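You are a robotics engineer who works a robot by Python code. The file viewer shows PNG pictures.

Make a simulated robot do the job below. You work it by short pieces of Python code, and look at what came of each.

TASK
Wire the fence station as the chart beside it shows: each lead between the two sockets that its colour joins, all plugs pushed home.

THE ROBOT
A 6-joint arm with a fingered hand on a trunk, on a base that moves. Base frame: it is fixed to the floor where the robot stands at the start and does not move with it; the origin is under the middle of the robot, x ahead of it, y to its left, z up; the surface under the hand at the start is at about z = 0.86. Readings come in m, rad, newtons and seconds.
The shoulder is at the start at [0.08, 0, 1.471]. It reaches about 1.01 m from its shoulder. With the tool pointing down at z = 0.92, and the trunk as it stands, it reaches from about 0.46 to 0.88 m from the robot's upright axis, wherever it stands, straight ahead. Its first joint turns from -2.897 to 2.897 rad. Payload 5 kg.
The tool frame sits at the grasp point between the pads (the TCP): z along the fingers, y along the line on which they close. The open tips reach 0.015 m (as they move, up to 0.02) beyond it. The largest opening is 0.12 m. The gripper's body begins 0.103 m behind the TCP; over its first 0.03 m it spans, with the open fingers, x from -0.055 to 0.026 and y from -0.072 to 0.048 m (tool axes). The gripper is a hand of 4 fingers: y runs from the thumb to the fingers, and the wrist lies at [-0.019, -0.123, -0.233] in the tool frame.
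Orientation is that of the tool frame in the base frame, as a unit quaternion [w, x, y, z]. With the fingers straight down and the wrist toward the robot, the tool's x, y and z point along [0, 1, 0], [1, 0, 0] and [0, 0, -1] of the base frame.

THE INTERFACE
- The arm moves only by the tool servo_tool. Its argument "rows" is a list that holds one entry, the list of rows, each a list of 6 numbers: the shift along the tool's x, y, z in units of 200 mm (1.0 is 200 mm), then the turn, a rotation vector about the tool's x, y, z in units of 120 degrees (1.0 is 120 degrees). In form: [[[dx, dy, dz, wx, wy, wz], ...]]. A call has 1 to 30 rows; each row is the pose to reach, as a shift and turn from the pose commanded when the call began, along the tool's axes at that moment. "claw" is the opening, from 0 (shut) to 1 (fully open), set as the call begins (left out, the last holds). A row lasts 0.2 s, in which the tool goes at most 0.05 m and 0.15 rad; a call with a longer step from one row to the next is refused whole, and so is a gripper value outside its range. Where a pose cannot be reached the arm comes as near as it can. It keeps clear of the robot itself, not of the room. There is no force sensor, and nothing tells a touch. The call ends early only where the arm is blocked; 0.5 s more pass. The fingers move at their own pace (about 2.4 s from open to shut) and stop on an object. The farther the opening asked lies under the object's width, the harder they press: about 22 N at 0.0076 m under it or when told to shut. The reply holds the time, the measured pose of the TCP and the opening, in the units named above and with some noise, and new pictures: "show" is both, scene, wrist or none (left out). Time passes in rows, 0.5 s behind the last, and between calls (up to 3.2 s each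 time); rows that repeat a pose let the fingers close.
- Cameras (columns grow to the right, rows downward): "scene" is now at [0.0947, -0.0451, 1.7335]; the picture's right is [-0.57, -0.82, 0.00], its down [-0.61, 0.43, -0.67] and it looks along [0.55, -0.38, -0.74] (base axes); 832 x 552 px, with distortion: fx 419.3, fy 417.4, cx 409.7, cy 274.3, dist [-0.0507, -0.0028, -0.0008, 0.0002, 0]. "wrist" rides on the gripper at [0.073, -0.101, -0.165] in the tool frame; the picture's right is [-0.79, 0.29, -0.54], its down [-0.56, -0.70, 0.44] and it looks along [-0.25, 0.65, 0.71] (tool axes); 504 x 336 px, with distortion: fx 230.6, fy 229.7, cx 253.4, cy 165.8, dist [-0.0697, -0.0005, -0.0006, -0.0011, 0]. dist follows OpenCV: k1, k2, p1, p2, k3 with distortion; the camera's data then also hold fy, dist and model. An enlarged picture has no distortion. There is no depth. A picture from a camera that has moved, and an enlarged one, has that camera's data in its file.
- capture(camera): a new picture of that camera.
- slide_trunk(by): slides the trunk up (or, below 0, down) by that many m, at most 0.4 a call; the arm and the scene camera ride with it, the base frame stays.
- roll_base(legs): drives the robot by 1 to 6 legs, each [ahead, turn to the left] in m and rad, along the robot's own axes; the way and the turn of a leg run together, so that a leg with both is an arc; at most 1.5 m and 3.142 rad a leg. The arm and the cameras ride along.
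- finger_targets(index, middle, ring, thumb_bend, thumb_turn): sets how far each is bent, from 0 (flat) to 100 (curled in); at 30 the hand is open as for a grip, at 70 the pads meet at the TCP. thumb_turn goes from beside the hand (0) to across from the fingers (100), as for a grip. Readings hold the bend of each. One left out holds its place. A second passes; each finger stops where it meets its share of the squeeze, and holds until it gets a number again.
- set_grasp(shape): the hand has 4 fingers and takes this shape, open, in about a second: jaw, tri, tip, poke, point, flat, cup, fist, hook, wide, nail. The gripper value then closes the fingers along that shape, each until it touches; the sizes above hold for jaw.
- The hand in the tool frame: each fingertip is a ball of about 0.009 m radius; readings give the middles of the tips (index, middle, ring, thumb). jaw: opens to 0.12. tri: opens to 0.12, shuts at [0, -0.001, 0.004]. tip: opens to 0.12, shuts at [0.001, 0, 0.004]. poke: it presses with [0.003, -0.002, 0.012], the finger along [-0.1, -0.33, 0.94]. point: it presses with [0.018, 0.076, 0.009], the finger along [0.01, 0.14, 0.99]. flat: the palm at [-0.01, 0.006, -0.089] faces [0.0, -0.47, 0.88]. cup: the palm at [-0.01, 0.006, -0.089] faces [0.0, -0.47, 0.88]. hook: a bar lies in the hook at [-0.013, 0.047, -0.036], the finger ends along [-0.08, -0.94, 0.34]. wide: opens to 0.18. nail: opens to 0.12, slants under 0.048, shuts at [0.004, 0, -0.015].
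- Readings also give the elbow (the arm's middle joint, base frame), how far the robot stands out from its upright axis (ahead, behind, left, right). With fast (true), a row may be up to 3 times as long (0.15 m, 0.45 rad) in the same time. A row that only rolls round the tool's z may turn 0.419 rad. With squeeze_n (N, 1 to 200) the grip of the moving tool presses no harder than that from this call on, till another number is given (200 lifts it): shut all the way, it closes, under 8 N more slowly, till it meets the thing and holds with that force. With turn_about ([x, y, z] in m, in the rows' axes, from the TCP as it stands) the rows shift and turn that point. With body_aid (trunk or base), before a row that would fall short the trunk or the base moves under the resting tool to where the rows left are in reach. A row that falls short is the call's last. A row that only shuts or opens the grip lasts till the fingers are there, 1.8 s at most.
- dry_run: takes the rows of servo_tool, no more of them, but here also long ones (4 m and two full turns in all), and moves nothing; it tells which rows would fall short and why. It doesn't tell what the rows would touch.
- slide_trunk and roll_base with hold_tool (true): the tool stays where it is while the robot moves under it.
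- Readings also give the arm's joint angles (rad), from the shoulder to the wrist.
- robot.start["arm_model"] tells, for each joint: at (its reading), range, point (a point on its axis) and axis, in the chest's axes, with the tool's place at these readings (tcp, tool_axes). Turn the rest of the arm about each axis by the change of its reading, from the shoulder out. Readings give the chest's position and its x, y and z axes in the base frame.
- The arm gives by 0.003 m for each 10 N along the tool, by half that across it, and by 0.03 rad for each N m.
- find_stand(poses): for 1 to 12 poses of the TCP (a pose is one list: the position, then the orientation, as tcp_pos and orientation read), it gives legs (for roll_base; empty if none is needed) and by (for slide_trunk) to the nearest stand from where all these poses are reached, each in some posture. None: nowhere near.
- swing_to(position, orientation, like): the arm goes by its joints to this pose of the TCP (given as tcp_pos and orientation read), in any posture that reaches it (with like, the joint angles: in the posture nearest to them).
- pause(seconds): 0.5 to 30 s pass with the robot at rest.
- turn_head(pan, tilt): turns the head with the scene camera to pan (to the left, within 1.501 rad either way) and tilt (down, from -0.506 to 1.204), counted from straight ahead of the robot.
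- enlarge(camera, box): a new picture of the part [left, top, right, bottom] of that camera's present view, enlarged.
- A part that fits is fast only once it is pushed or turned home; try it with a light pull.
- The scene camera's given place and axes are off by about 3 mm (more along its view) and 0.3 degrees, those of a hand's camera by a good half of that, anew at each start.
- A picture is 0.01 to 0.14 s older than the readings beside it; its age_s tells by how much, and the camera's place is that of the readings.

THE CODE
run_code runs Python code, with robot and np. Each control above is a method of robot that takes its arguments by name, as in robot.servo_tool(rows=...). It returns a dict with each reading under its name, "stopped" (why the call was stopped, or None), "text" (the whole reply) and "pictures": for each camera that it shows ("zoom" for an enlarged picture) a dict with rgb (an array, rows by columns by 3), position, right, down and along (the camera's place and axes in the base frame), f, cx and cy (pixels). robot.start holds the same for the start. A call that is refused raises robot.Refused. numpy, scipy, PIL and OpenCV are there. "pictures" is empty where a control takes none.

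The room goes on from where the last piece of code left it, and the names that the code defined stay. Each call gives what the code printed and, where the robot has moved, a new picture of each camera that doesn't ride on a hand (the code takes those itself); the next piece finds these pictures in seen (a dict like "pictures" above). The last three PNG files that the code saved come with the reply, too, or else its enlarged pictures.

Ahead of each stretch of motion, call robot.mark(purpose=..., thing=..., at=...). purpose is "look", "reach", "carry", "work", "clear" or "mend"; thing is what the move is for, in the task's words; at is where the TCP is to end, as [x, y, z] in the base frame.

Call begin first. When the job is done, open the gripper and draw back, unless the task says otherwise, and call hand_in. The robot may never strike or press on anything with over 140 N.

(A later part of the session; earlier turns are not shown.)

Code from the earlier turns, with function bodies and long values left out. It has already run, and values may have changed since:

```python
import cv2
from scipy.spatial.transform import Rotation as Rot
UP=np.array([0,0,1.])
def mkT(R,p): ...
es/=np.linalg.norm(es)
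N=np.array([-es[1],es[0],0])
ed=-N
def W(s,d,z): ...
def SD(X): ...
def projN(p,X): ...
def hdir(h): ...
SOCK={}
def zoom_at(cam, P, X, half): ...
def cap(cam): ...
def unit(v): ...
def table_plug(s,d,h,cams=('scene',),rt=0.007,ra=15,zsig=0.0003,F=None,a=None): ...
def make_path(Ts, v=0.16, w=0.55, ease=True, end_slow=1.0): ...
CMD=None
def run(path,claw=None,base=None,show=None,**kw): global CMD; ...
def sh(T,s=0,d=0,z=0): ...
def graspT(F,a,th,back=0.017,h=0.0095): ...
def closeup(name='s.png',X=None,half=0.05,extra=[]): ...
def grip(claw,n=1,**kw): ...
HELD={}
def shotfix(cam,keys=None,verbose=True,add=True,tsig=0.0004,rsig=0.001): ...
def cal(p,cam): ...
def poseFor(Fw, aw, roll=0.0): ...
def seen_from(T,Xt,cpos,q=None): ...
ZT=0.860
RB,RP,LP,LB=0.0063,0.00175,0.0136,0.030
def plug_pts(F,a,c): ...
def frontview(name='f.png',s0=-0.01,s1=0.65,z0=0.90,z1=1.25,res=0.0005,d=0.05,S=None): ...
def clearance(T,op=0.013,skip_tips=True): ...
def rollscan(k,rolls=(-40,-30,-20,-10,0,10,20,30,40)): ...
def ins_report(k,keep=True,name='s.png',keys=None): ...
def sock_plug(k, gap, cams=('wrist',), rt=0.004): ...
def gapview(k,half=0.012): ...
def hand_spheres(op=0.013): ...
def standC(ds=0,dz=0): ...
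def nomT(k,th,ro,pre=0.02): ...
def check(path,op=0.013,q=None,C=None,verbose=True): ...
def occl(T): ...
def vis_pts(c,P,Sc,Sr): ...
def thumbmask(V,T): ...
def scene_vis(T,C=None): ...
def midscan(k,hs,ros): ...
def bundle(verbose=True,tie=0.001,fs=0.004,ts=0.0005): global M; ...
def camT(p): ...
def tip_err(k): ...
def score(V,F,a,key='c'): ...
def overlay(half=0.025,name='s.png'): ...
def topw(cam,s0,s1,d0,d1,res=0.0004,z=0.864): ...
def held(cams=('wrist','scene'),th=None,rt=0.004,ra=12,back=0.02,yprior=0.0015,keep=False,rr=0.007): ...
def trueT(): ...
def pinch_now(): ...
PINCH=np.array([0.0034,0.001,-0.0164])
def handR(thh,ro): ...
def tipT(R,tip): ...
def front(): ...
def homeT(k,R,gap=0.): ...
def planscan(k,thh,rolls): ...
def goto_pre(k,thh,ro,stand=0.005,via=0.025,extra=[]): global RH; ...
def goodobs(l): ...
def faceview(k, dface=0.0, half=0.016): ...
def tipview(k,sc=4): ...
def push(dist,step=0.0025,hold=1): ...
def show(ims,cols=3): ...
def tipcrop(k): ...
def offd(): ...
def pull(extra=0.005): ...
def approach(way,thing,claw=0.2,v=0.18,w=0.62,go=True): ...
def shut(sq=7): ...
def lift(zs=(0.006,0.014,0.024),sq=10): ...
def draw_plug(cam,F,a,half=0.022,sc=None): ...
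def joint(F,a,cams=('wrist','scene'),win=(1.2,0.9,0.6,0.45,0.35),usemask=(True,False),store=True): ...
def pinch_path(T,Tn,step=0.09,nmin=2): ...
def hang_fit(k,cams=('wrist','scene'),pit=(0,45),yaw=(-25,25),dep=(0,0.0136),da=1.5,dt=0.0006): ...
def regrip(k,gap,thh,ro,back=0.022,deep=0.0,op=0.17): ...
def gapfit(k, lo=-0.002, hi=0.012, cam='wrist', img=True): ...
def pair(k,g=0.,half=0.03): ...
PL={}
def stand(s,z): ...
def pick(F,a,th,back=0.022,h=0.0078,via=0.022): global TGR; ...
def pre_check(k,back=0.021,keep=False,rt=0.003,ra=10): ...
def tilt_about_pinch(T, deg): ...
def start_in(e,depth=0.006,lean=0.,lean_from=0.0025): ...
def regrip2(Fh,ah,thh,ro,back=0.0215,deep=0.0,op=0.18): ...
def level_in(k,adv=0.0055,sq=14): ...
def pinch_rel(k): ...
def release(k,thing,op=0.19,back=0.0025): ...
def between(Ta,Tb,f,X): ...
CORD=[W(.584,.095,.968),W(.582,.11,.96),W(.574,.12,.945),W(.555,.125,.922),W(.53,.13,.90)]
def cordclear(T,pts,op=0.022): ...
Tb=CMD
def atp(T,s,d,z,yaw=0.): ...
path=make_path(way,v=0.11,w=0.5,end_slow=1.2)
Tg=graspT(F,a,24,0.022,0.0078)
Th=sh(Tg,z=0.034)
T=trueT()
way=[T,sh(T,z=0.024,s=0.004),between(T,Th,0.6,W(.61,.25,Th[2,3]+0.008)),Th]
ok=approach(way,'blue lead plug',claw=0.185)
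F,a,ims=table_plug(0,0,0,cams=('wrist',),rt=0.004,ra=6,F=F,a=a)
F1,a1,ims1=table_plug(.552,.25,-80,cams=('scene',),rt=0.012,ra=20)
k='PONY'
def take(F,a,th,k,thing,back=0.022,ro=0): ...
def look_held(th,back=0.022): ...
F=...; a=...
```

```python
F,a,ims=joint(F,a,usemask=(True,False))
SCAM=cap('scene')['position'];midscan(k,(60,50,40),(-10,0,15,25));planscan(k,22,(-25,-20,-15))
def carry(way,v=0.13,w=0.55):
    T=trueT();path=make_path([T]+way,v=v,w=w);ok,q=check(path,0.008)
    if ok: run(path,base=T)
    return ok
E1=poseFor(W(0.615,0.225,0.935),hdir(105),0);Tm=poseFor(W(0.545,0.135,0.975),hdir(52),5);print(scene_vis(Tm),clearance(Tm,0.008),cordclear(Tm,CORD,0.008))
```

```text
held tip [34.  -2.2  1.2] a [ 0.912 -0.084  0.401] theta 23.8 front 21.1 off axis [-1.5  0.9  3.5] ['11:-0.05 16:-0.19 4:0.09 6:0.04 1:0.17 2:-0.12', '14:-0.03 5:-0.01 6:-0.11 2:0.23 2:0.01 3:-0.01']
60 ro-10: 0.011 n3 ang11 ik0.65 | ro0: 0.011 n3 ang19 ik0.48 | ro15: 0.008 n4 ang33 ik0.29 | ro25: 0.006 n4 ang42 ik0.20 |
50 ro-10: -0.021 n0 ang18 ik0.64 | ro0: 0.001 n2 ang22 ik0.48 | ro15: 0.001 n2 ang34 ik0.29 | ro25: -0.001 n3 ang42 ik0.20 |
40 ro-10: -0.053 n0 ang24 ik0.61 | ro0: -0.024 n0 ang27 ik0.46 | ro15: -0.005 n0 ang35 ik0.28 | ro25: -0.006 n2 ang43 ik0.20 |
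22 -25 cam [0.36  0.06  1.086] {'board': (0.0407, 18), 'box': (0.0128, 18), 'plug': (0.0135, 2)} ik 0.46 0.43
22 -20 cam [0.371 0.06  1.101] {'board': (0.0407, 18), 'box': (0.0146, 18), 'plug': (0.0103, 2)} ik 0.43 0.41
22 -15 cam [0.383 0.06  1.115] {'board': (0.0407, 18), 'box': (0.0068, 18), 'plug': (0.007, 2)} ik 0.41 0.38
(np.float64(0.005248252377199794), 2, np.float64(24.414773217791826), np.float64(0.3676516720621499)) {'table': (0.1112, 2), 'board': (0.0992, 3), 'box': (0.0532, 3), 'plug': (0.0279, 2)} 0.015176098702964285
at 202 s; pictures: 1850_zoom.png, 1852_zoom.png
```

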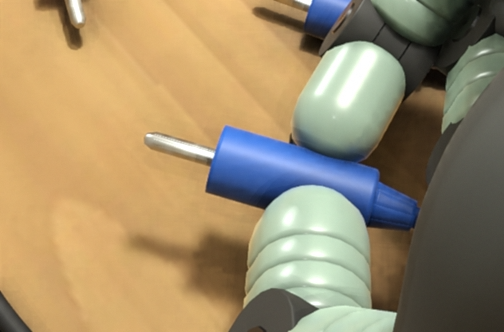

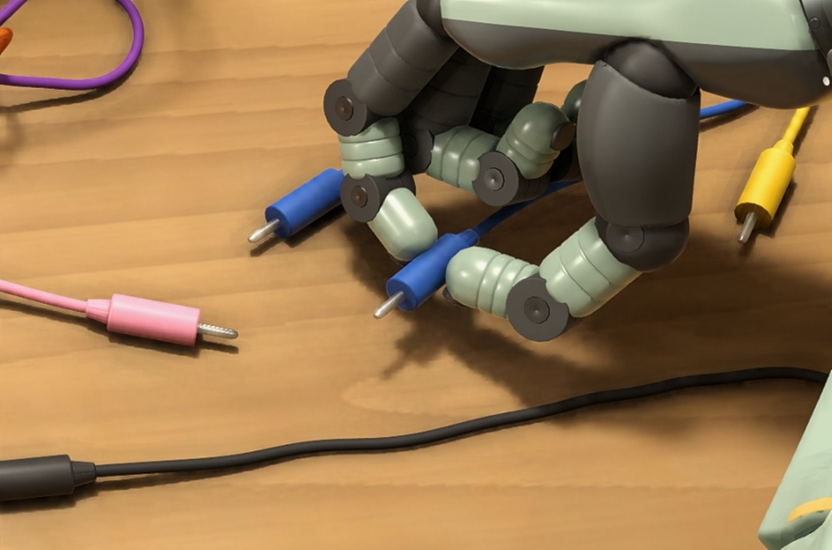

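```python
def mid_measure(back=0.021):
    shotfix('scene',add=False,verbose=False);shotfix('wrist',add=False,tsig=0.001,verbose=False)
    F,a,ims=held(('wrist',),rt=0.004,ra=12,back=back)
    F,a,ims=joint(F,a,usemask=(True,False))
    im1,V1,A1=draw_plug('wrist',F,a);im2,V2,A2=draw_plug('scene',F,a);show([im1,im2],2);return F,a
if carry([E1,Tm]): F,a=mid_measure()
```

```text
rows 15 ik err 0.0000 margin 0.17 elbow 1.00 step 0.12 forearm 0.096 q [-1.3   0.65  1.66  0.04 -1.64  0.65] {'table': (0.0286, 2, 0), 'board': (0.0992, 3, 14), 'box': (0.0532, 3, 14), 'plug': (0.0279, 2, 14)}
t 205.4 stop None tcp [0.558  0.1459 0.9628] open 0.0044 q [-1.307, 0.653, 0.0, 1.656, 0.03, -1.639, 0.646]
  off cmd (s,d,z mm) [-0.2 -1.4  0.3] rot mrad [-0.5 -4.7  0.7] tips [0.0061, 0.0092, -0.014] [0.0026, -0.0162, -0.0174] bend [75.0, 100.0, 100.0, 48.0, 100.0]
 held tip [34.1 -2.6  2.3] a [ 0.914 -0.098  0.393] theta 23.3 front 20.8 off axis [-1.8  1.3  4.4] a.y 0.079 tips 25.9 ['14:-0.03 13:0.00 6:-0.03 6:-0.03 2:-0.02 3:0.13']
 held tip [34.4 -3.1  1.4] a [ 0.915 -0.1    0.391] theta 23.1 front 20.8 off axis [-1.5  0.8  3.6] ['11:-0.06 12:-0.03 6:-0.08 6:-0.06 2:-0.16 3:0.03', '9:0.02 13:0.21 0:0.00 6:0.02 0:0.00 0:0.00']
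at 205 s; pictures: scene, v031.png
```

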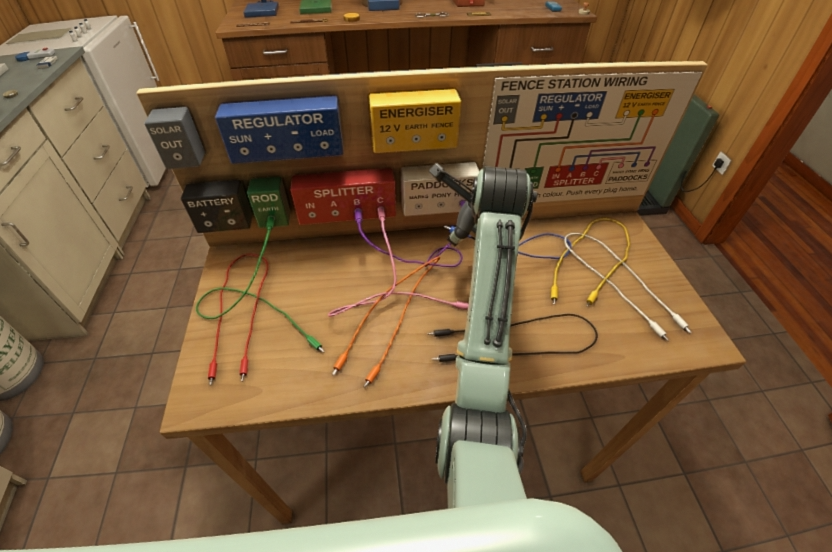

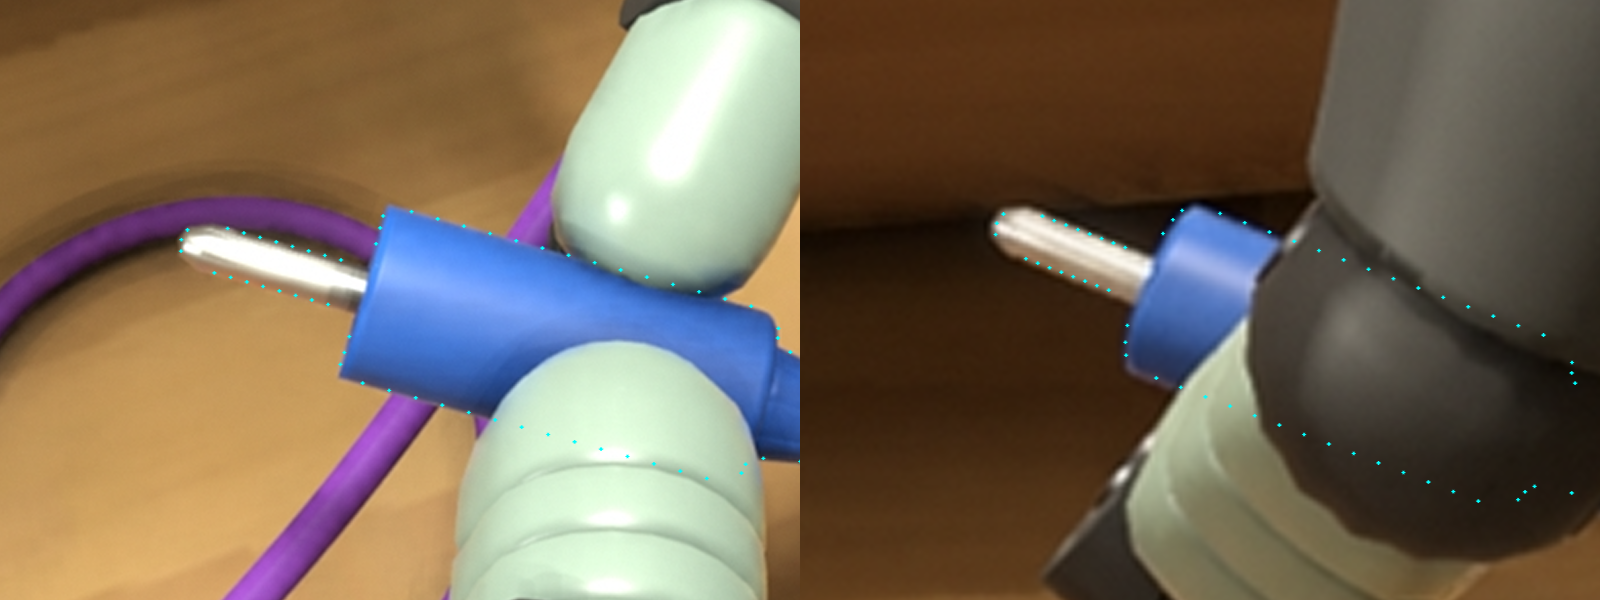

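```python
def pre_theta(k,back=0.021,rt=0.002,ra=8):
    shotfix('wrist',add=False,tsig=0.001)
    F,a,ims=held(('wrist',),rt=rt,ra=ra,back=back,keep=True);e=tip_err(k)
    c=tipview(k).copy()
    T=trueT();P=cal(cap('wrist'),'wrist');v=unit(SOCK[k]-P['position']);n=unit(np.cross(N,v));n*=np.sign(n@es)
    def px(X):
        r=X-P['position'];m=np.cross(ed,n);X=P['position']+r*((SOCK[k]-P['position'])@m)/(r@m)
        return int(((X-SOCK[k])@ed+0.009)/0.00004),int((0.010-(X-SOCK[k])@n)/0.00004)
    tip=F+LP*a
    for X,col in((SOCK[k],(255,0,0)),(tip,(0,255,255)),(tip-2*ed*((tip-SOCK[k])@ed),(0,255,0))): cv2.drawMarker(c,px(X),col,0,10,1)
    show([ims[0],c],2);return e
E=poseFor(W(0.537,0.105,0.975),hdir(20),-12)
ok=goto_pre(k,23,-20,stand=0.006,via=0.02,extra=[E])
e=pre_theta(k)
```

```text
rows 15 ik err 0.0000 margin 0.37 elbow 1.12 step 0.11 forearm 0.083 q [-1.69  0.81  1.12 -1.05 -1.6   1.65] {'table': (0.0967, 11, 12), 'board': (0.0561, 18, 14), 'box': (0.0225, 18, 14), 'plug': (0.0159, 2, 14)}
t 208.7 stop None tcp [0.5432 0.0882 0.9592] open 0.0044 q [-1.686, 0.81, 0.0, 1.119, -1.045, -1.588, 1.649]
  off cmd (s,d,z mm) [ 3.3 -0.2  0.4] rot mrad [3.  6.1 0.4] tips [0.0042, 0.0102, -0.0143] [0.0041, -0.015, -0.0171] bend [75.0, 99.0, 100.0, 48.0, 100.0]
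 fix wrist [] [0. 0. 0. 0. 0. 0.] rms 0.00
 held tip [35.3 -1.1  0.6] a [ 0.937 -0.02   0.348] theta 20.4 front 21.3 off axis [-1.6 -1.   4.1] a.y 0.023 tips 25.4 ['16:-0.10 16:-0.00 4:0.10 5:-0.06 2:-0.15 3:0.04']
 tip - socket (s,d,z) mm [-0.16  3.71  1.43] axis: right 3.4 up 4.3 deg
 tipview: 25 px/mm; graze 6.9 deg; n [0.64 0.77] ray [ 0.76 -0.64]
at 209 s; pictures: scene, v032.png
```

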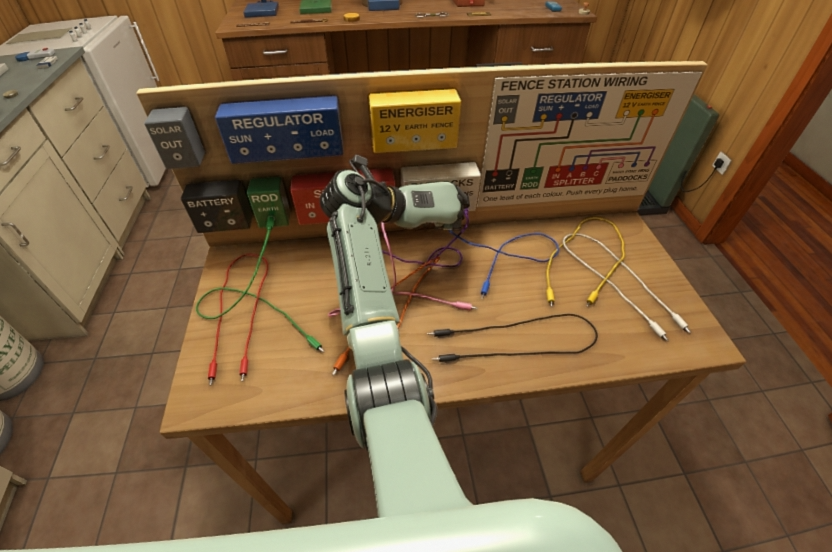

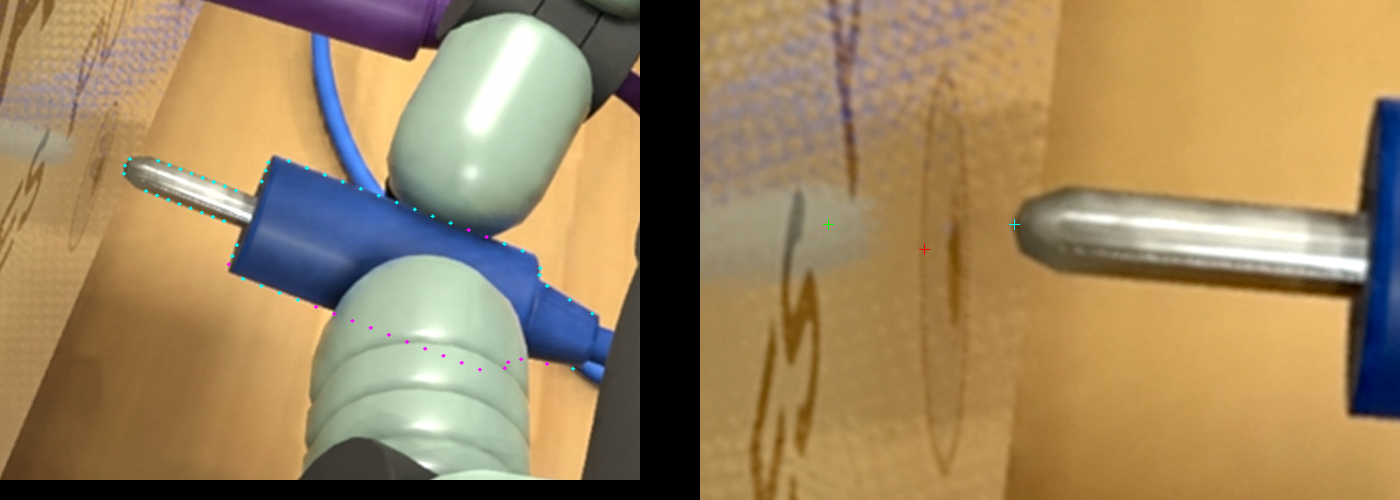

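```python
def theta_in(k,ring,tip,refl=None,depth=0.0075,f=0.9,ray_off=None):
    # ring, tip, refl: pixel places in the tipview (25 px/mm)
    T=trueT();P=cal(cap('wrist'),'wrist');v=unit(SOCK[k]-P['position']);n=unit(np.cross(N,v));n*=np.sign(n@es);r_=unit(v-N*(v@N));g=v@N
    lat=(ring[1]-tip[1])/25e3
    if ray_off is None: ray_off=float(np.clip(((tip[0]+refl[0])/2-ring[0])/25e3/g,-0.003,0.003))
    gap=(tip[0]-ring[0])/25e3-ray_off*g
    print(' lateral %.2f along ray %.2f gap %.2f'%(lat*1e3,ray_off*1e3,gap*1e3))
    tipw=T[:3,:3]@(HELD['F']+LP*HELD['a'])+T[:3,3];aw=T[:3,:3]@HELD['a'];rv=np.cross(aw,N)*f;corr=-lat*n-ray_off*r_
    off=CMD[:3,3]-T[:3,3]
    def pose(fr,adv):
        R=Rot.from_rotvec(rv*fr).as_matrix();c=tipw+off
        return mkT(R@CMD[:3,:3],R@(CMD[:3,3]-c)+c+corr*fr+adv*N)
    path=[pose(0.6,max(gap-0.0025,0)*0.6),pose(1,max(gap-0.0015,0))]+[pose(1,gap+x) for x in np.linspace(0,depth,int(np.ceil(depth/0.002))+1)]
    ok,q=check(path,0.008)
    if ok:
        robot.mark(purpose='work',thing='lead plug into '+k,at=path[-1][:3,3].tolist());run(path,base=CMD)
    return ok
def sideview(k,half=0.03):
    z=cal(zoom_at('wrist',cap('wrist'),SOCK[k]-0.018*N,0.03),'wrist');v=unit(SOCK[k]-z['position']);n=unit(np.cross(N,v));n*=np.sign(n@es)
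    gx=np.arange(-0.012,0.058,0.00005);gy=np.arange(-0.018,0.018,0.00005);G=SOCK[k]+gx[None,:,None]*ed-gy[:,None,None]*n
    u,vv,_=projN(z,G);c=cv2.remap(z['rgb'],u.astype(np.float32),vv.astype(np.float32),cv2.INTER_CUBIC);c=(255*(c/255.)**0.75).astype(np.uint8).copy()
    for t in range(-10,58,1): x=int((t*1e-3+0.012)/0.00005);cv2.line(c,(x,0),(x,6 if t%5 else 16),(0,255,255),1)
    cv2.drawMarker(c,(240,360),(255,0,0),0,10,1);return c
theta_in(k,(945,271),(1014,225),(880,228))
print(pinch_now());show([sideview(k)],1)
```

```text
lateral 1.84 along ray 0.67 gap 2.68
rows 7 ik err 0.0001 margin 0.41 elbow 1.08 step 0.06 forearm 0.108 q [-1.68  0.84  1.08 -1.02 -1.58  1.57] {'table': (0.0976, 11, 0), 'board': (0.0459, 18, 6), 'box': (0.016, 18, 6), 'plug': (0.0143, 2, 6)}
t 210.6 stop None tcp [0.5433 0.0789 0.9604] open 0.0044 q [-1.677, 0.84, 0.0, 1.077, -1.019, -1.569, 1.574]
  off cmd (s,d,z mm) [3.4 0.1 0.3] rot mrad [1.6 5.8 5.3] tips [0.0042, 0.0102, -0.0143] [0.0042, -0.0162, -0.0174] bend [75.0, 100.0, 100.0, 48.0, 100.0]
(array([ 0.0042,  0.    , -0.0158]), array([0.    , 0.9932, 0.1166]), np.float64(0.02658138446356773))
at 211 s; pictures: scene, v033.png
```

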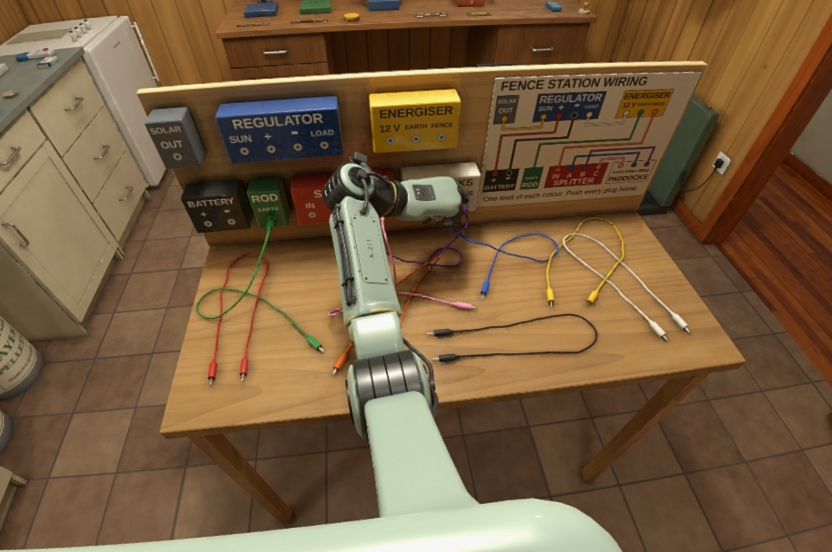

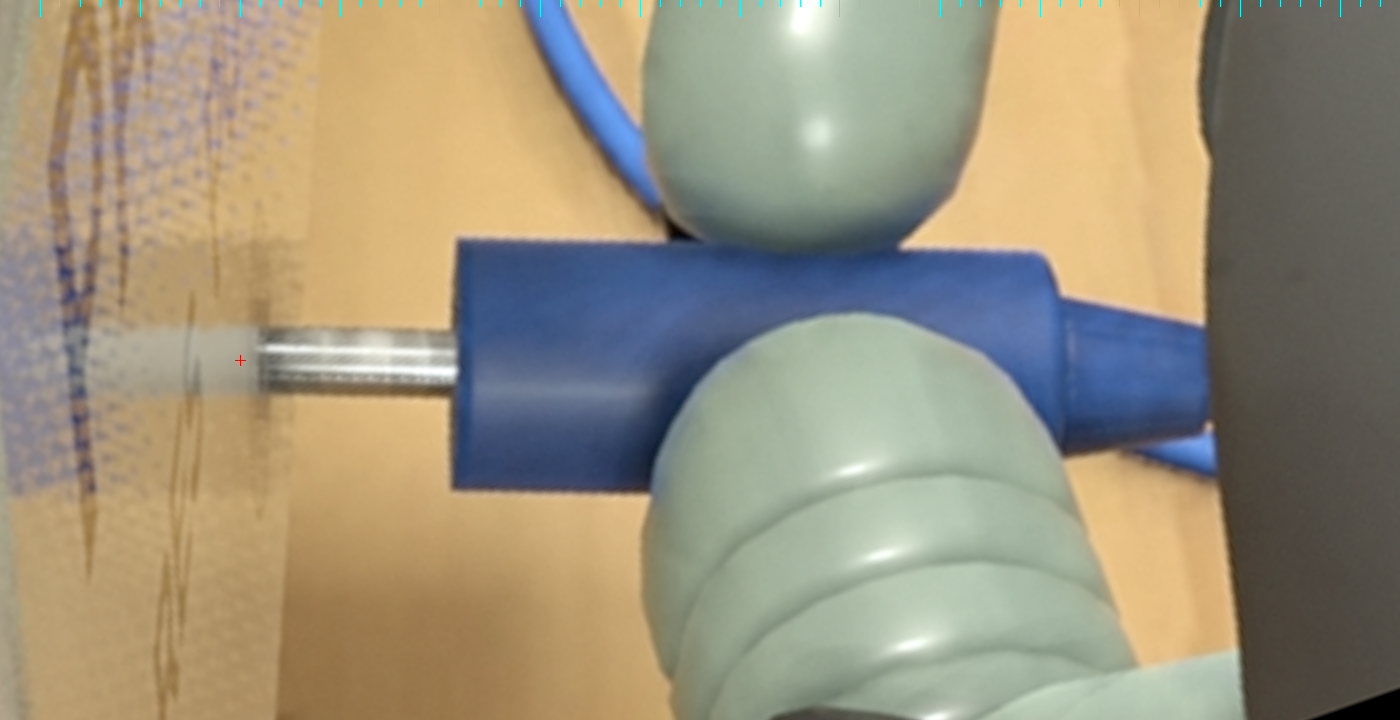

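```python
def sag(k,depth,pit,yaw=0.):
    a=np.cos(np.radians(pit))*hdir(yaw)+np.sin(np.radians(pit))*UP;return SOCK[k]-(LP-depth)*a,a
Fh,ah=sag(k,0.0036,4)
Tn=regrip2(Fh,ah,25,-20,back=0.022)
show([sideview(k)],1)
```

```text
rows 2 ik err 0.0000 margin 0.47 elbow 1.12 step 0.05 forearm 0.102 q [-1.67  0.77  1.17 -1.01 -1.5   1.58] {'table': (0.088, 11, 1), 'board': (0.0547, 18, 0), 'box': (0.0217, 0, 0), 'plug': (0.0053, 2, 1)}
t 212.7 stop None tcp [0.5434 0.0776 0.9526] open 0.0227 q [-1.67, 0.773, 0.0, 1.169, -1.002, -1.501, 1.569]
  off cmd (s,d,z mm) [ 3.  -0.5  0.2] rot mrad [-1.8 -0.1 -3.5] tips [0.0047, 0.0203, -0.0148] [0.003, -0.0213, -0.0157] bend [72.0, 93.0, 95.0, 48.0, 100.0]
 pinch [-0.8 30.2 -2.3] goal [ 0.  31.9 -2.2]
at 213 s; pictures: scene, v034.png
```

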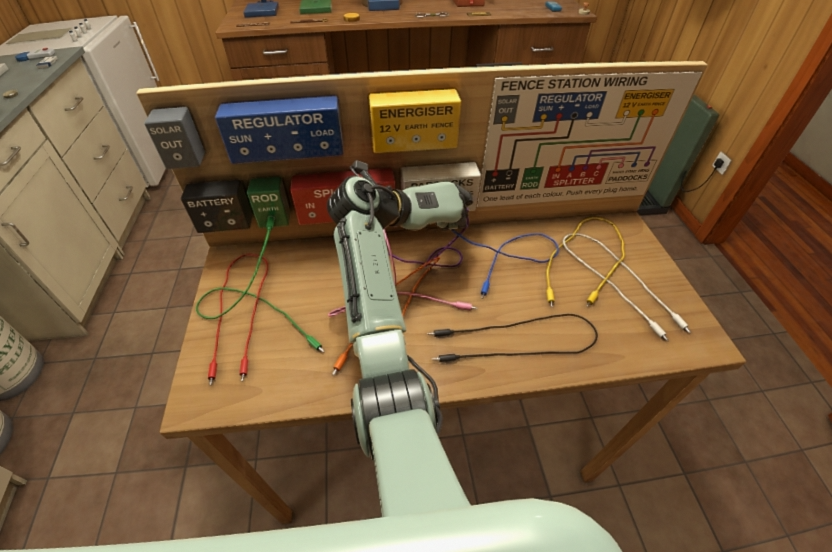

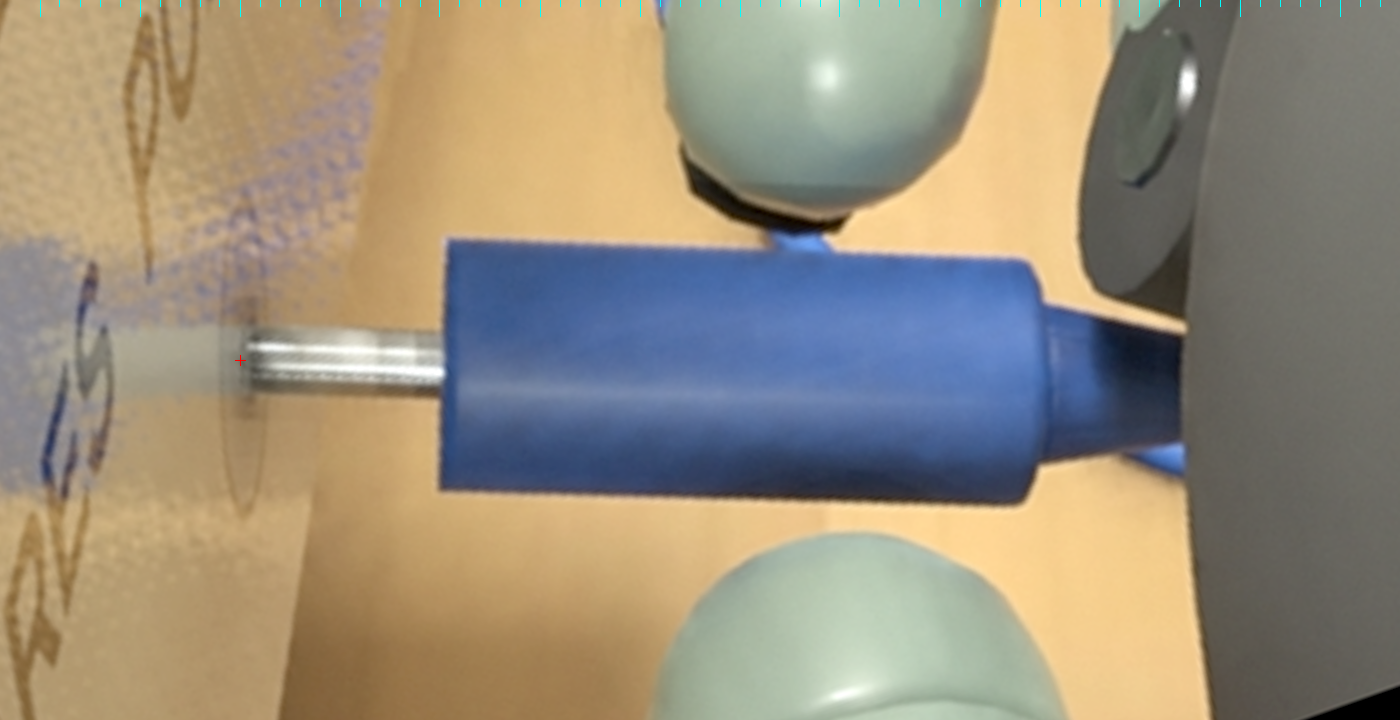

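```python
def press(k,gap,extra=0.0085,tz=-0.0008):
    e=pinch_rel(k);Tb=CMD;cs,cz=-e[0],tz-e[2];D=gap+extra;n=int(np.ceil(D/0.0028))
    robot.mark(purpose='work',thing='lead plug into '+k,at=sh(Tb,d=-gap)[:3,3].tolist())
    path=[sh(Tb,s=cs*0.3,z=cz*0.3),sh(Tb,s=cs*0.5,z=cz*0.5),sh(Tb,s=cs*0.7,z=cz*0.7)]+[sh(Tb,s=cs,z=cz,d=-D*i/n) for i in list(range(1,n+1))+[n]]
    run(path,base=CMD,claw=0.0,squeeze_n=200);e2=pinch_rel(k);print(' pinch',np.round(e2*1e3,1),'went %.1f of %.1f'%((e-e2)[1]*1e3,D*1e3),'tips %.1f'%(pinch_now()[2]*1e3))
    return D-(e-e2)[1]
GIVE=press(k,0.0097)
show([sideview(k)],1)
```

```text
t 215.8 stop None tcp [0.5445 0.0643 0.9571] open 0.0065 q [-1.669, 0.819, 0.0, 1.087, -1.007, -1.482, 1.602]
  off cmd (s,d,z mm) [3.3 4.4 3.2] rot mrad [-3.1  3.   3.2] tips [0.0059, 0.0112, -0.0156] [0.001, -0.0146, -0.0185] bend [75.0, 100.0, 100.0, 48.0, 100.0]
 pinch [-0.3 16.6  1.7] went 13.6 of 18.2 tips 26.4
at 216 s; pictures: scene, v035.png
```

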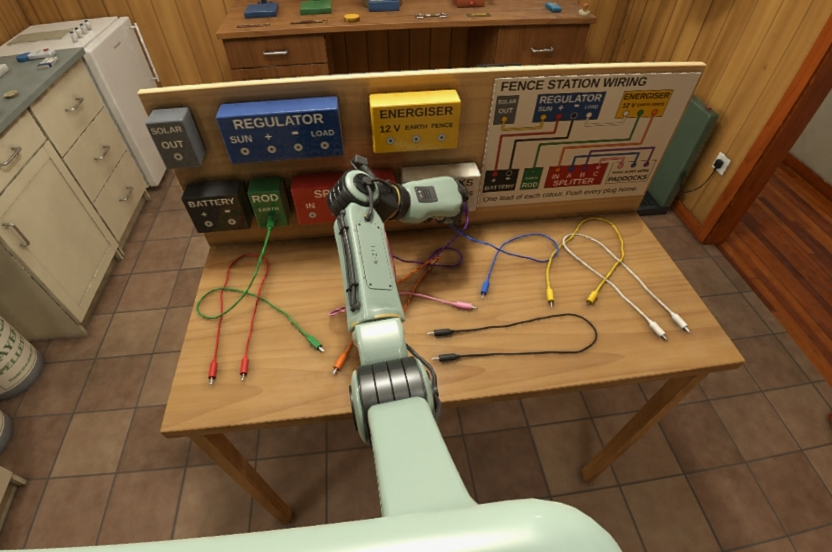

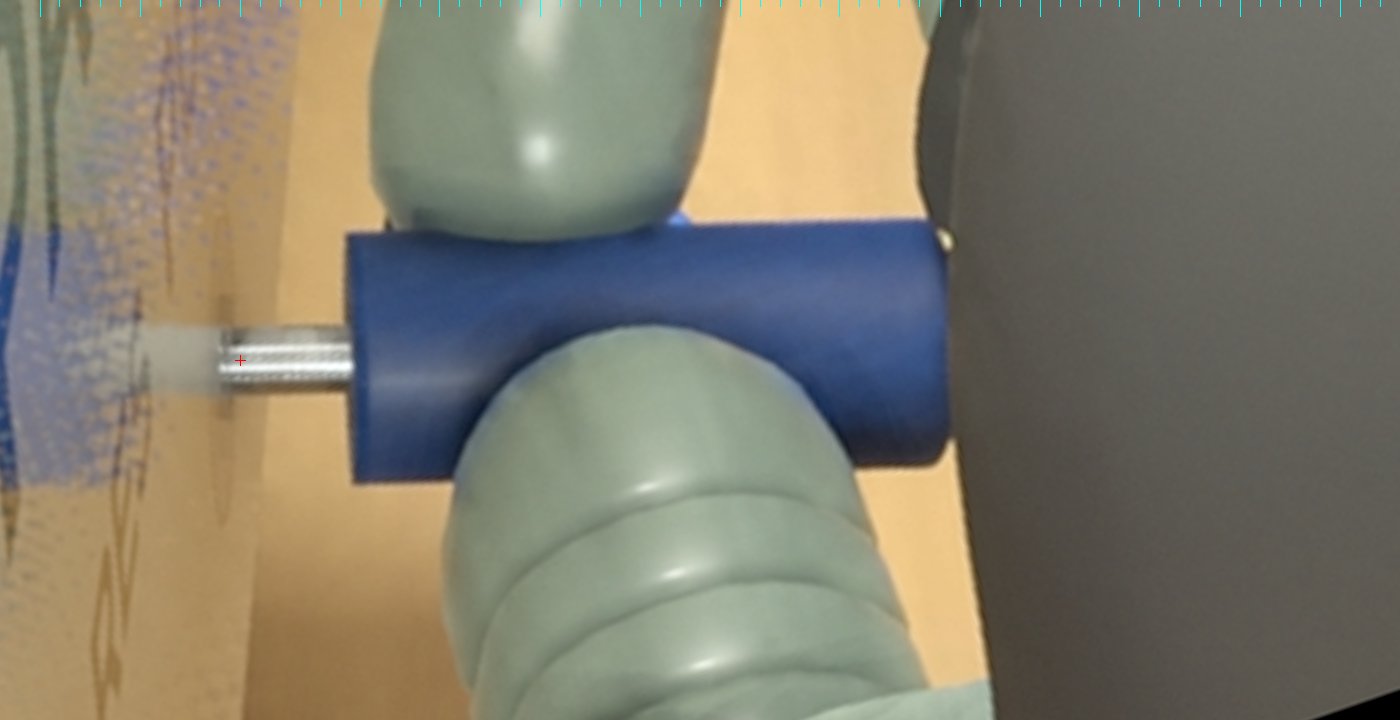

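```python
robot.mark(purpose='mend',thing='blue lead plug in PONY',at=sh(CMD,d=0.016)[:3,3].tolist())
e=pinch_rel(k);Tb=CMD
T1=sh(Tb,d=0.0046);T2=sh(Tb,d=0.0046+(0.0064+0.023-e[1]),z=-0.0003)
r=run([T1,T1,between(T1,T2,0.5,(T1[:3,3]+T2[:3,3])/2),T2],base=CMD,claw=0.17)
print(pinch_rel(k)*1e3);im=sideview(k)
r=grip(0.0,n=2,squeeze_n=200);print(pinch_now());print(pinch_rel(k)*1e3)
show([im,sideview(k)],1)
```

```text
t 217.1 stop None tcp [0.5424 0.0771 0.9548] open 0.0229 q [-1.67, 0.775, 0.0, 1.171, -1.002, -1.503, 1.567]
  off cmd (s,d,z mm) [ 1.2 -0.2  1.2] rot mrad [ 2.  -0.4 -2.7] tips [0.0038, 0.0209, -0.0147] [0.002, -0.0219, -0.0172] bend [72.0, 96.0, 97.0, 48.0, 100.0]
[-0.8022 29.8032  0.4834]
t 218.8 stop None tcp [0.5445 0.0771 0.9558] open 0.0058 q [-1.67, 0.78, 0.0, 1.164, -1.005, -1.508, 1.576]
  tips [0.0124, 0.0109, -0.0135] [0.0037, -0.0131, -0.0184] bend [74.0, 98.0, 99.0, 48.0, 100.0]
(array([ 0.008 ,  0.0019, -0.0159]), array([0.3347, 0.9233, 0.1885]), np.float64(0.025994230129011323))
[ 0.1261 28.7353  0.372 ]
at 219 s; pictures: scene, v036.png
```

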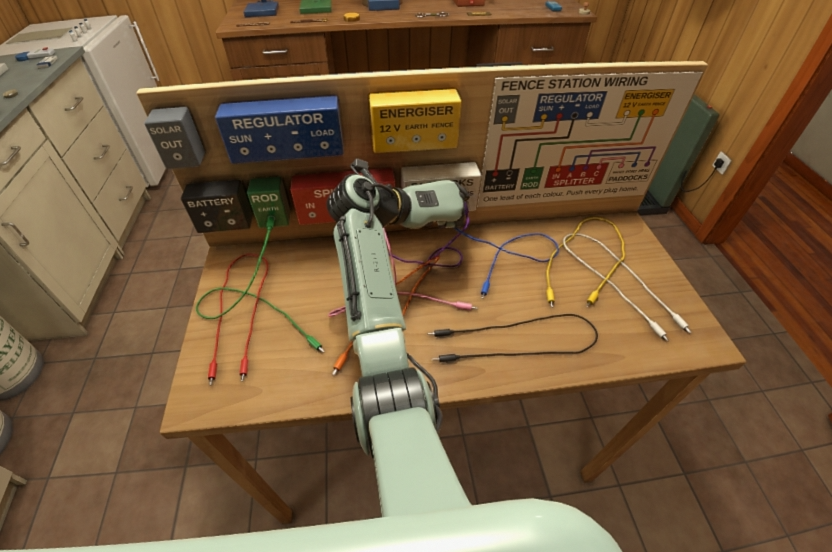

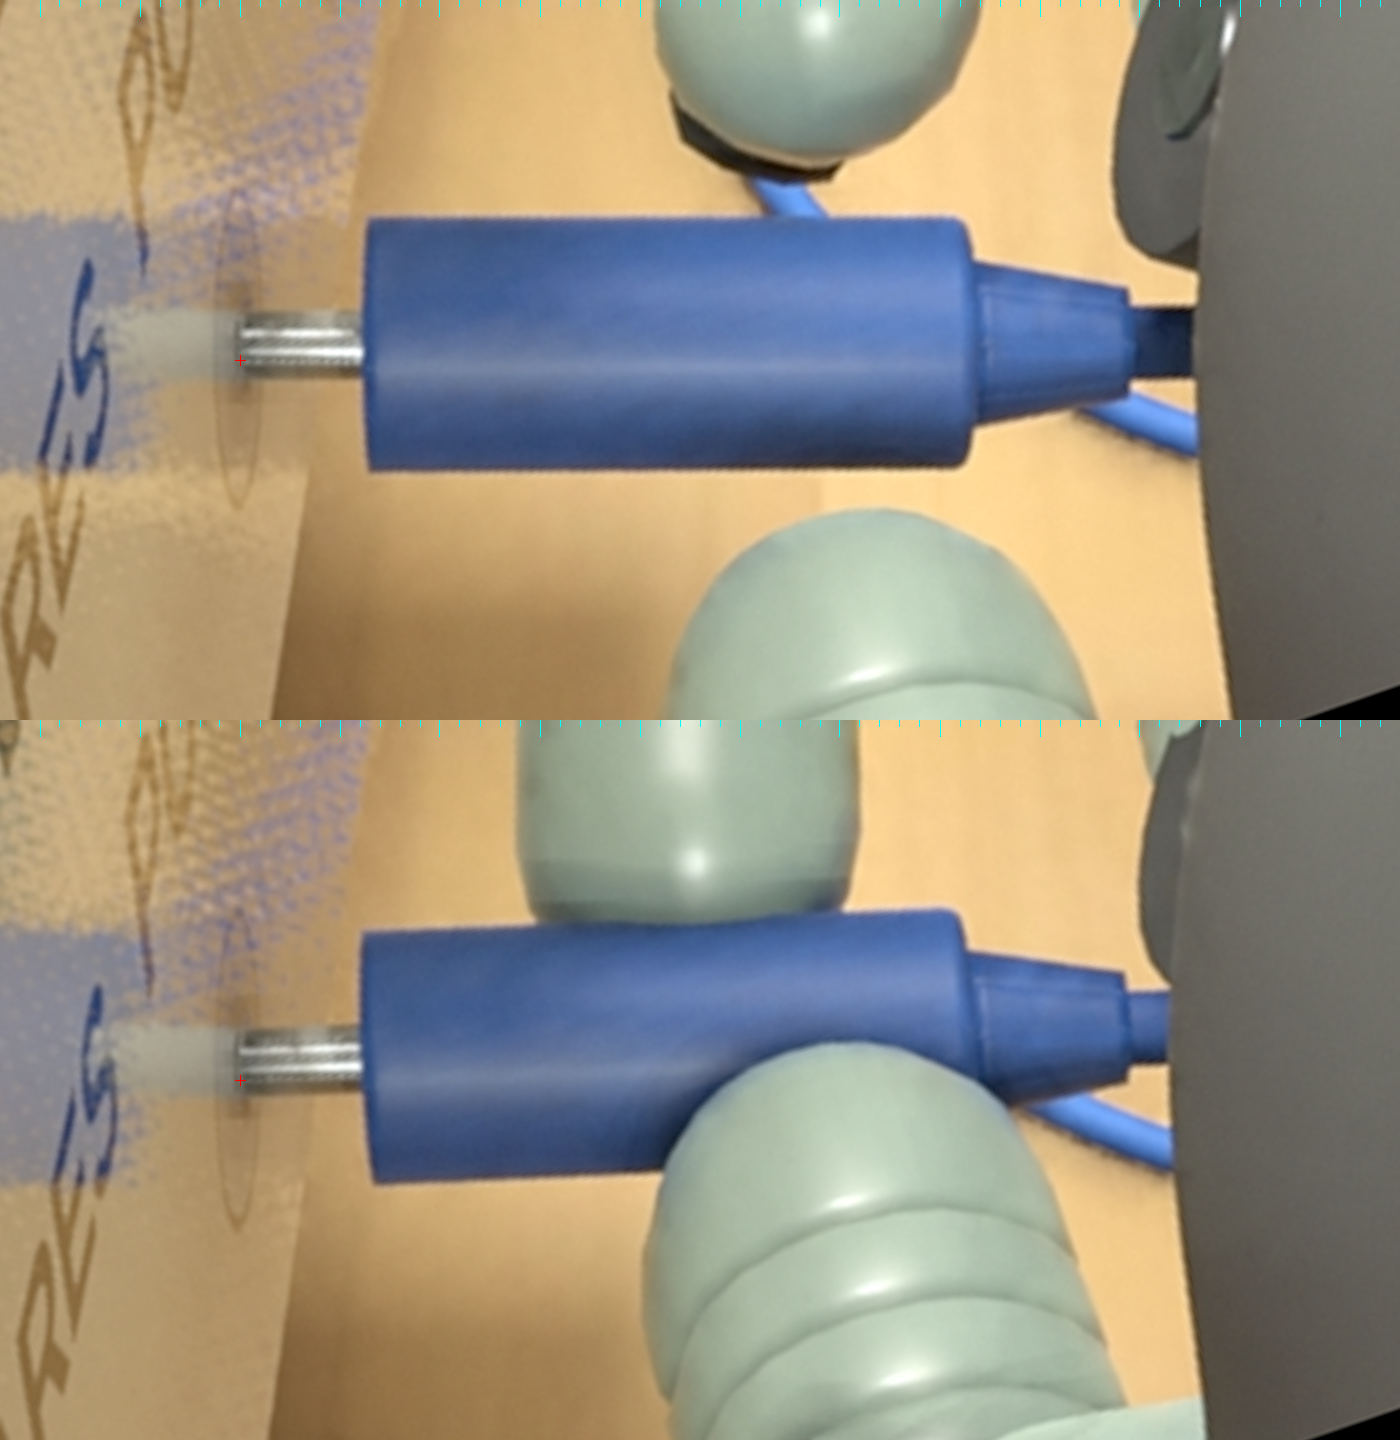

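```python
def nvec(k):
    P=cal(cap('wrist'),'wrist');v=unit(SOCK[k]-P['position']);n=unit(np.cross(N,v));n*=np.sign(n@es);return n,unit(v-N*(v@N))
n_,r_=nvec(k);print(n_@es,n_[2])
robot.mark(purpose='work',thing='blue lead plug into PONY',at=sh(CMD,d=-0.0064)[:3,3].tolist())
def mv(T,v): T=T.copy();T[:3,3]+=v;return T
Tb=CMD
path=[mv(sh(Tb,d=-x,z=-0.22*max(x-0.002,0)),-n_*m) for x,m in((0.0005,0.0012),(0.002,0.002),(0.0045,0.002),(0.007,0.002),(0.009,0.002))]
r=run(path,base=CMD);print(pinch_rel(k)*1e3,pinch_now());show([sideview(k)],1)
```

```text
0.6323382341829553 0.7746924277352799
t 220.2 stop None tcp [0.5438 0.0739 0.9545] open 0.0072 q [-1.67, 0.791, 0.0, 1.133, -1.005, -1.492, 1.592]
  off cmd (s,d,z mm) [3.9 5.6 4. ] rot mrad [-1.1  2.8  3.6] tips [0.0093, 0.0108, -0.0146] [0.0021, -0.0136, -0.0179] bend [75.0, 100.0, 100.0, 48.0, 100.0]
[ 0.3758 26.5251 -1.9147] (array([ 0.0057,  0.0016, -0.0163]), array([0.2807, 0.9511, 0.1286]), np.float64(0.025653264899423617))
at 220 s; pictures: scene, v037.png
```

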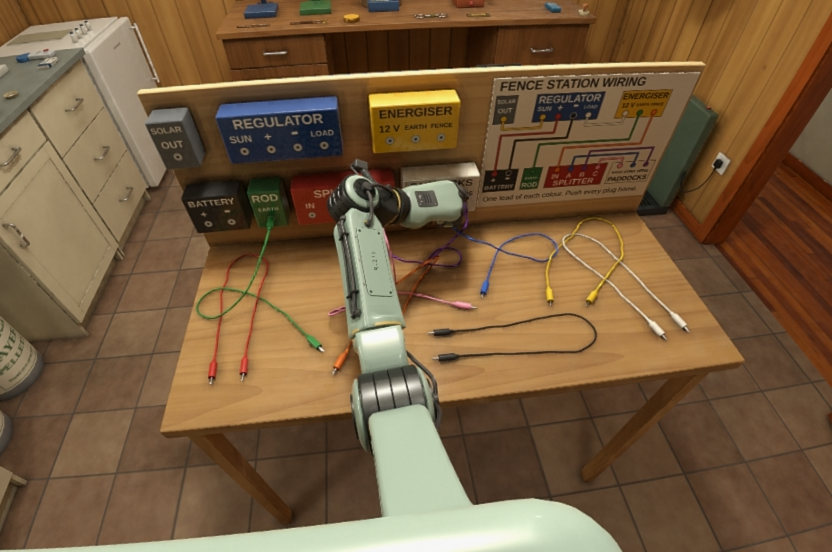

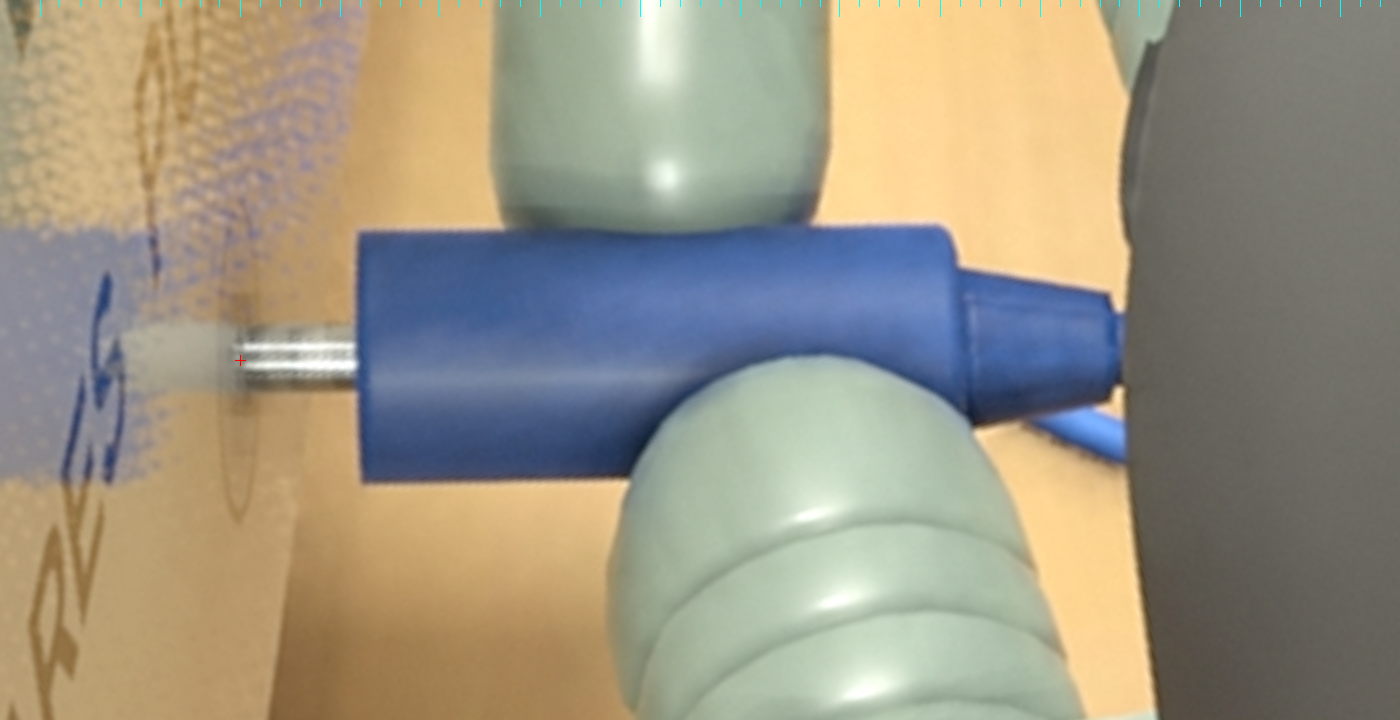

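```python
Tb=CMD
path=[mv(sh(Tb,d=-x,z=-0.15*x),-n_*0.1*x) for x in(0.002,0.004,0.006)]
r=run(path,base=CMD);print(pinch_rel(k)*1e3,pinch_now());show([sideview(k)],1)
```

```text
t 221.1 stop None tcp [0.5451 0.07   0.9541] open 0.008 q [-1.669, 0.805, 0.0, 1.103, -1.009, -1.485, 1.609]
  off cmd (s,d,z mm) [5.5 7.8 4.9] rot mrad [-2.2  3.6  9.7] tips [0.0102, 0.011, -0.0156] [-0.0002, -0.0125, -0.0194] bend [75.0, 100.0, 100.0, 48.0, 100.0]
[ 0.1617 21.5265 -2.1487] (array([ 0.005 ,  0.0022, -0.0175]), array([0.4003, 0.9046, 0.1463]), np.float64(0.025977875201794315))
at 221 s; pictures: scene, v038.png
```

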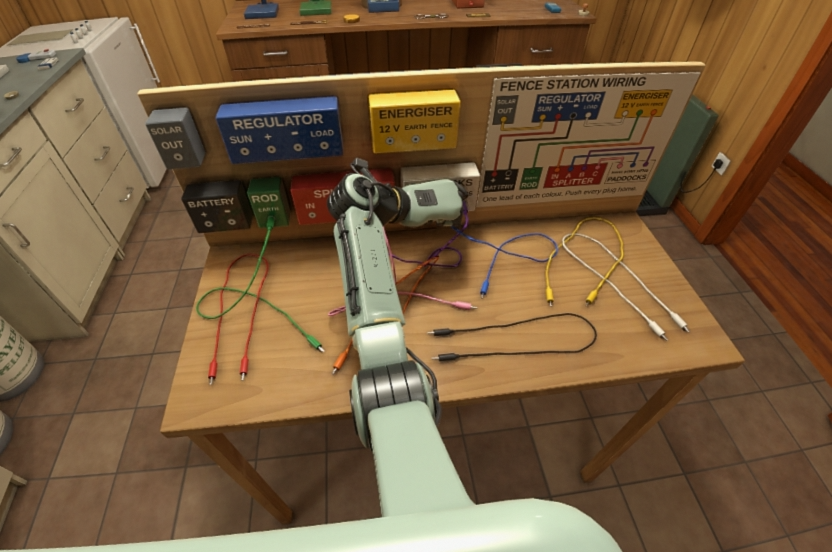

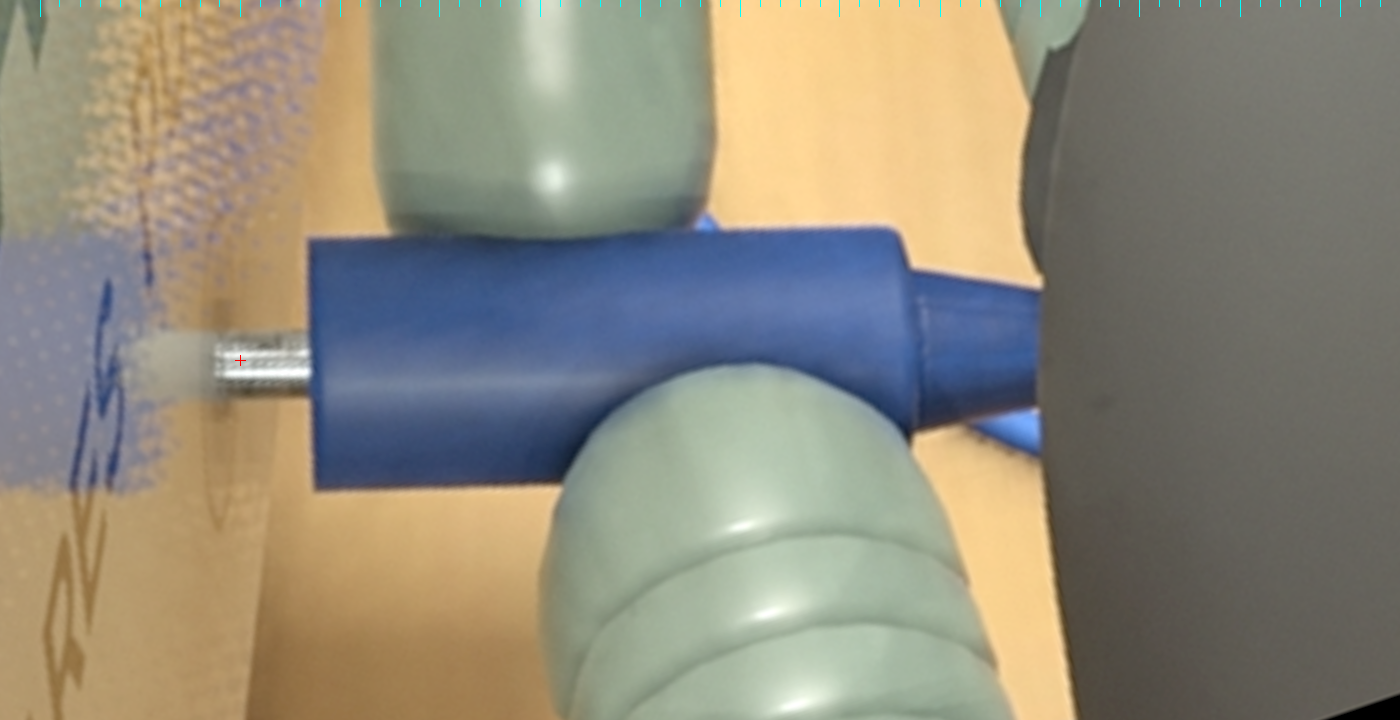

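```python
robot.mark(purpose='mend',thing='blue lead plug in PONY',at=sh(CMD,d=0.028)[:3,3].tolist())
Tb=CMD;T1=mv(sh(Tb,d=0.008,z=0.0024),n_*0.0026)
r=run([between(Tb,T1,0.5,(Tb[:3,3]+T1[:3,3])/2),T1,T1],base=CMD,claw=0.17)
e=pinch_rel(k);print(e*1e3);im=sideview(k)
Tb=CMD;T2=sh(Tb,s=-e[0],d=0.0048+0.0372-e[1],z=-e[2]-0.0003)
r=run([between(Tb,T2,f,Tb[:3,3]+(T2[:3,3]-Tb[:3,3])*f) for f in(0.3,0.7,1)],base=CMD)
print(pinch_rel(k)*1e3)
show([im,sideview(k)],1)
```

```text
t 222.3 stop None tcp [0.5453 0.0698 0.9544] open 0.024 q [-1.667, 0.796, 0.0, 1.127, -1.004, -1.489, 1.585]
  off cmd (s,d,z mm) [ 4.1 -0.5  0.8] rot mrad [-0.4 -2.5 -1.6] tips [0.0063, 0.0219, -0.0146] [0.0024, -0.0225, -0.0163] bend [72.0, 95.0, 97.0, 48.0, 100.0]
[ 0.0406 21.9461 -0.903 ]
t 223.3 stop None tcp [0.544  0.0905 0.9567] open 0.0219 q [-1.67, 0.738, 0.0, 1.241, -1.0, -1.522, 1.538]
  off cmd (s,d,z mm) [2.8 0.1 2.5] rot mrad [ 4.4 -0.1 -4.2] tips [0.0039, 0.0198, -0.0152] [0.0027, -0.0204, -0.0156] bend [72.0, 93.0, 95.0, 48.0, 100.0]
[ 0.4853 42.5342 -0.8514]
at 223 s; pictures: scene, v039.png
```

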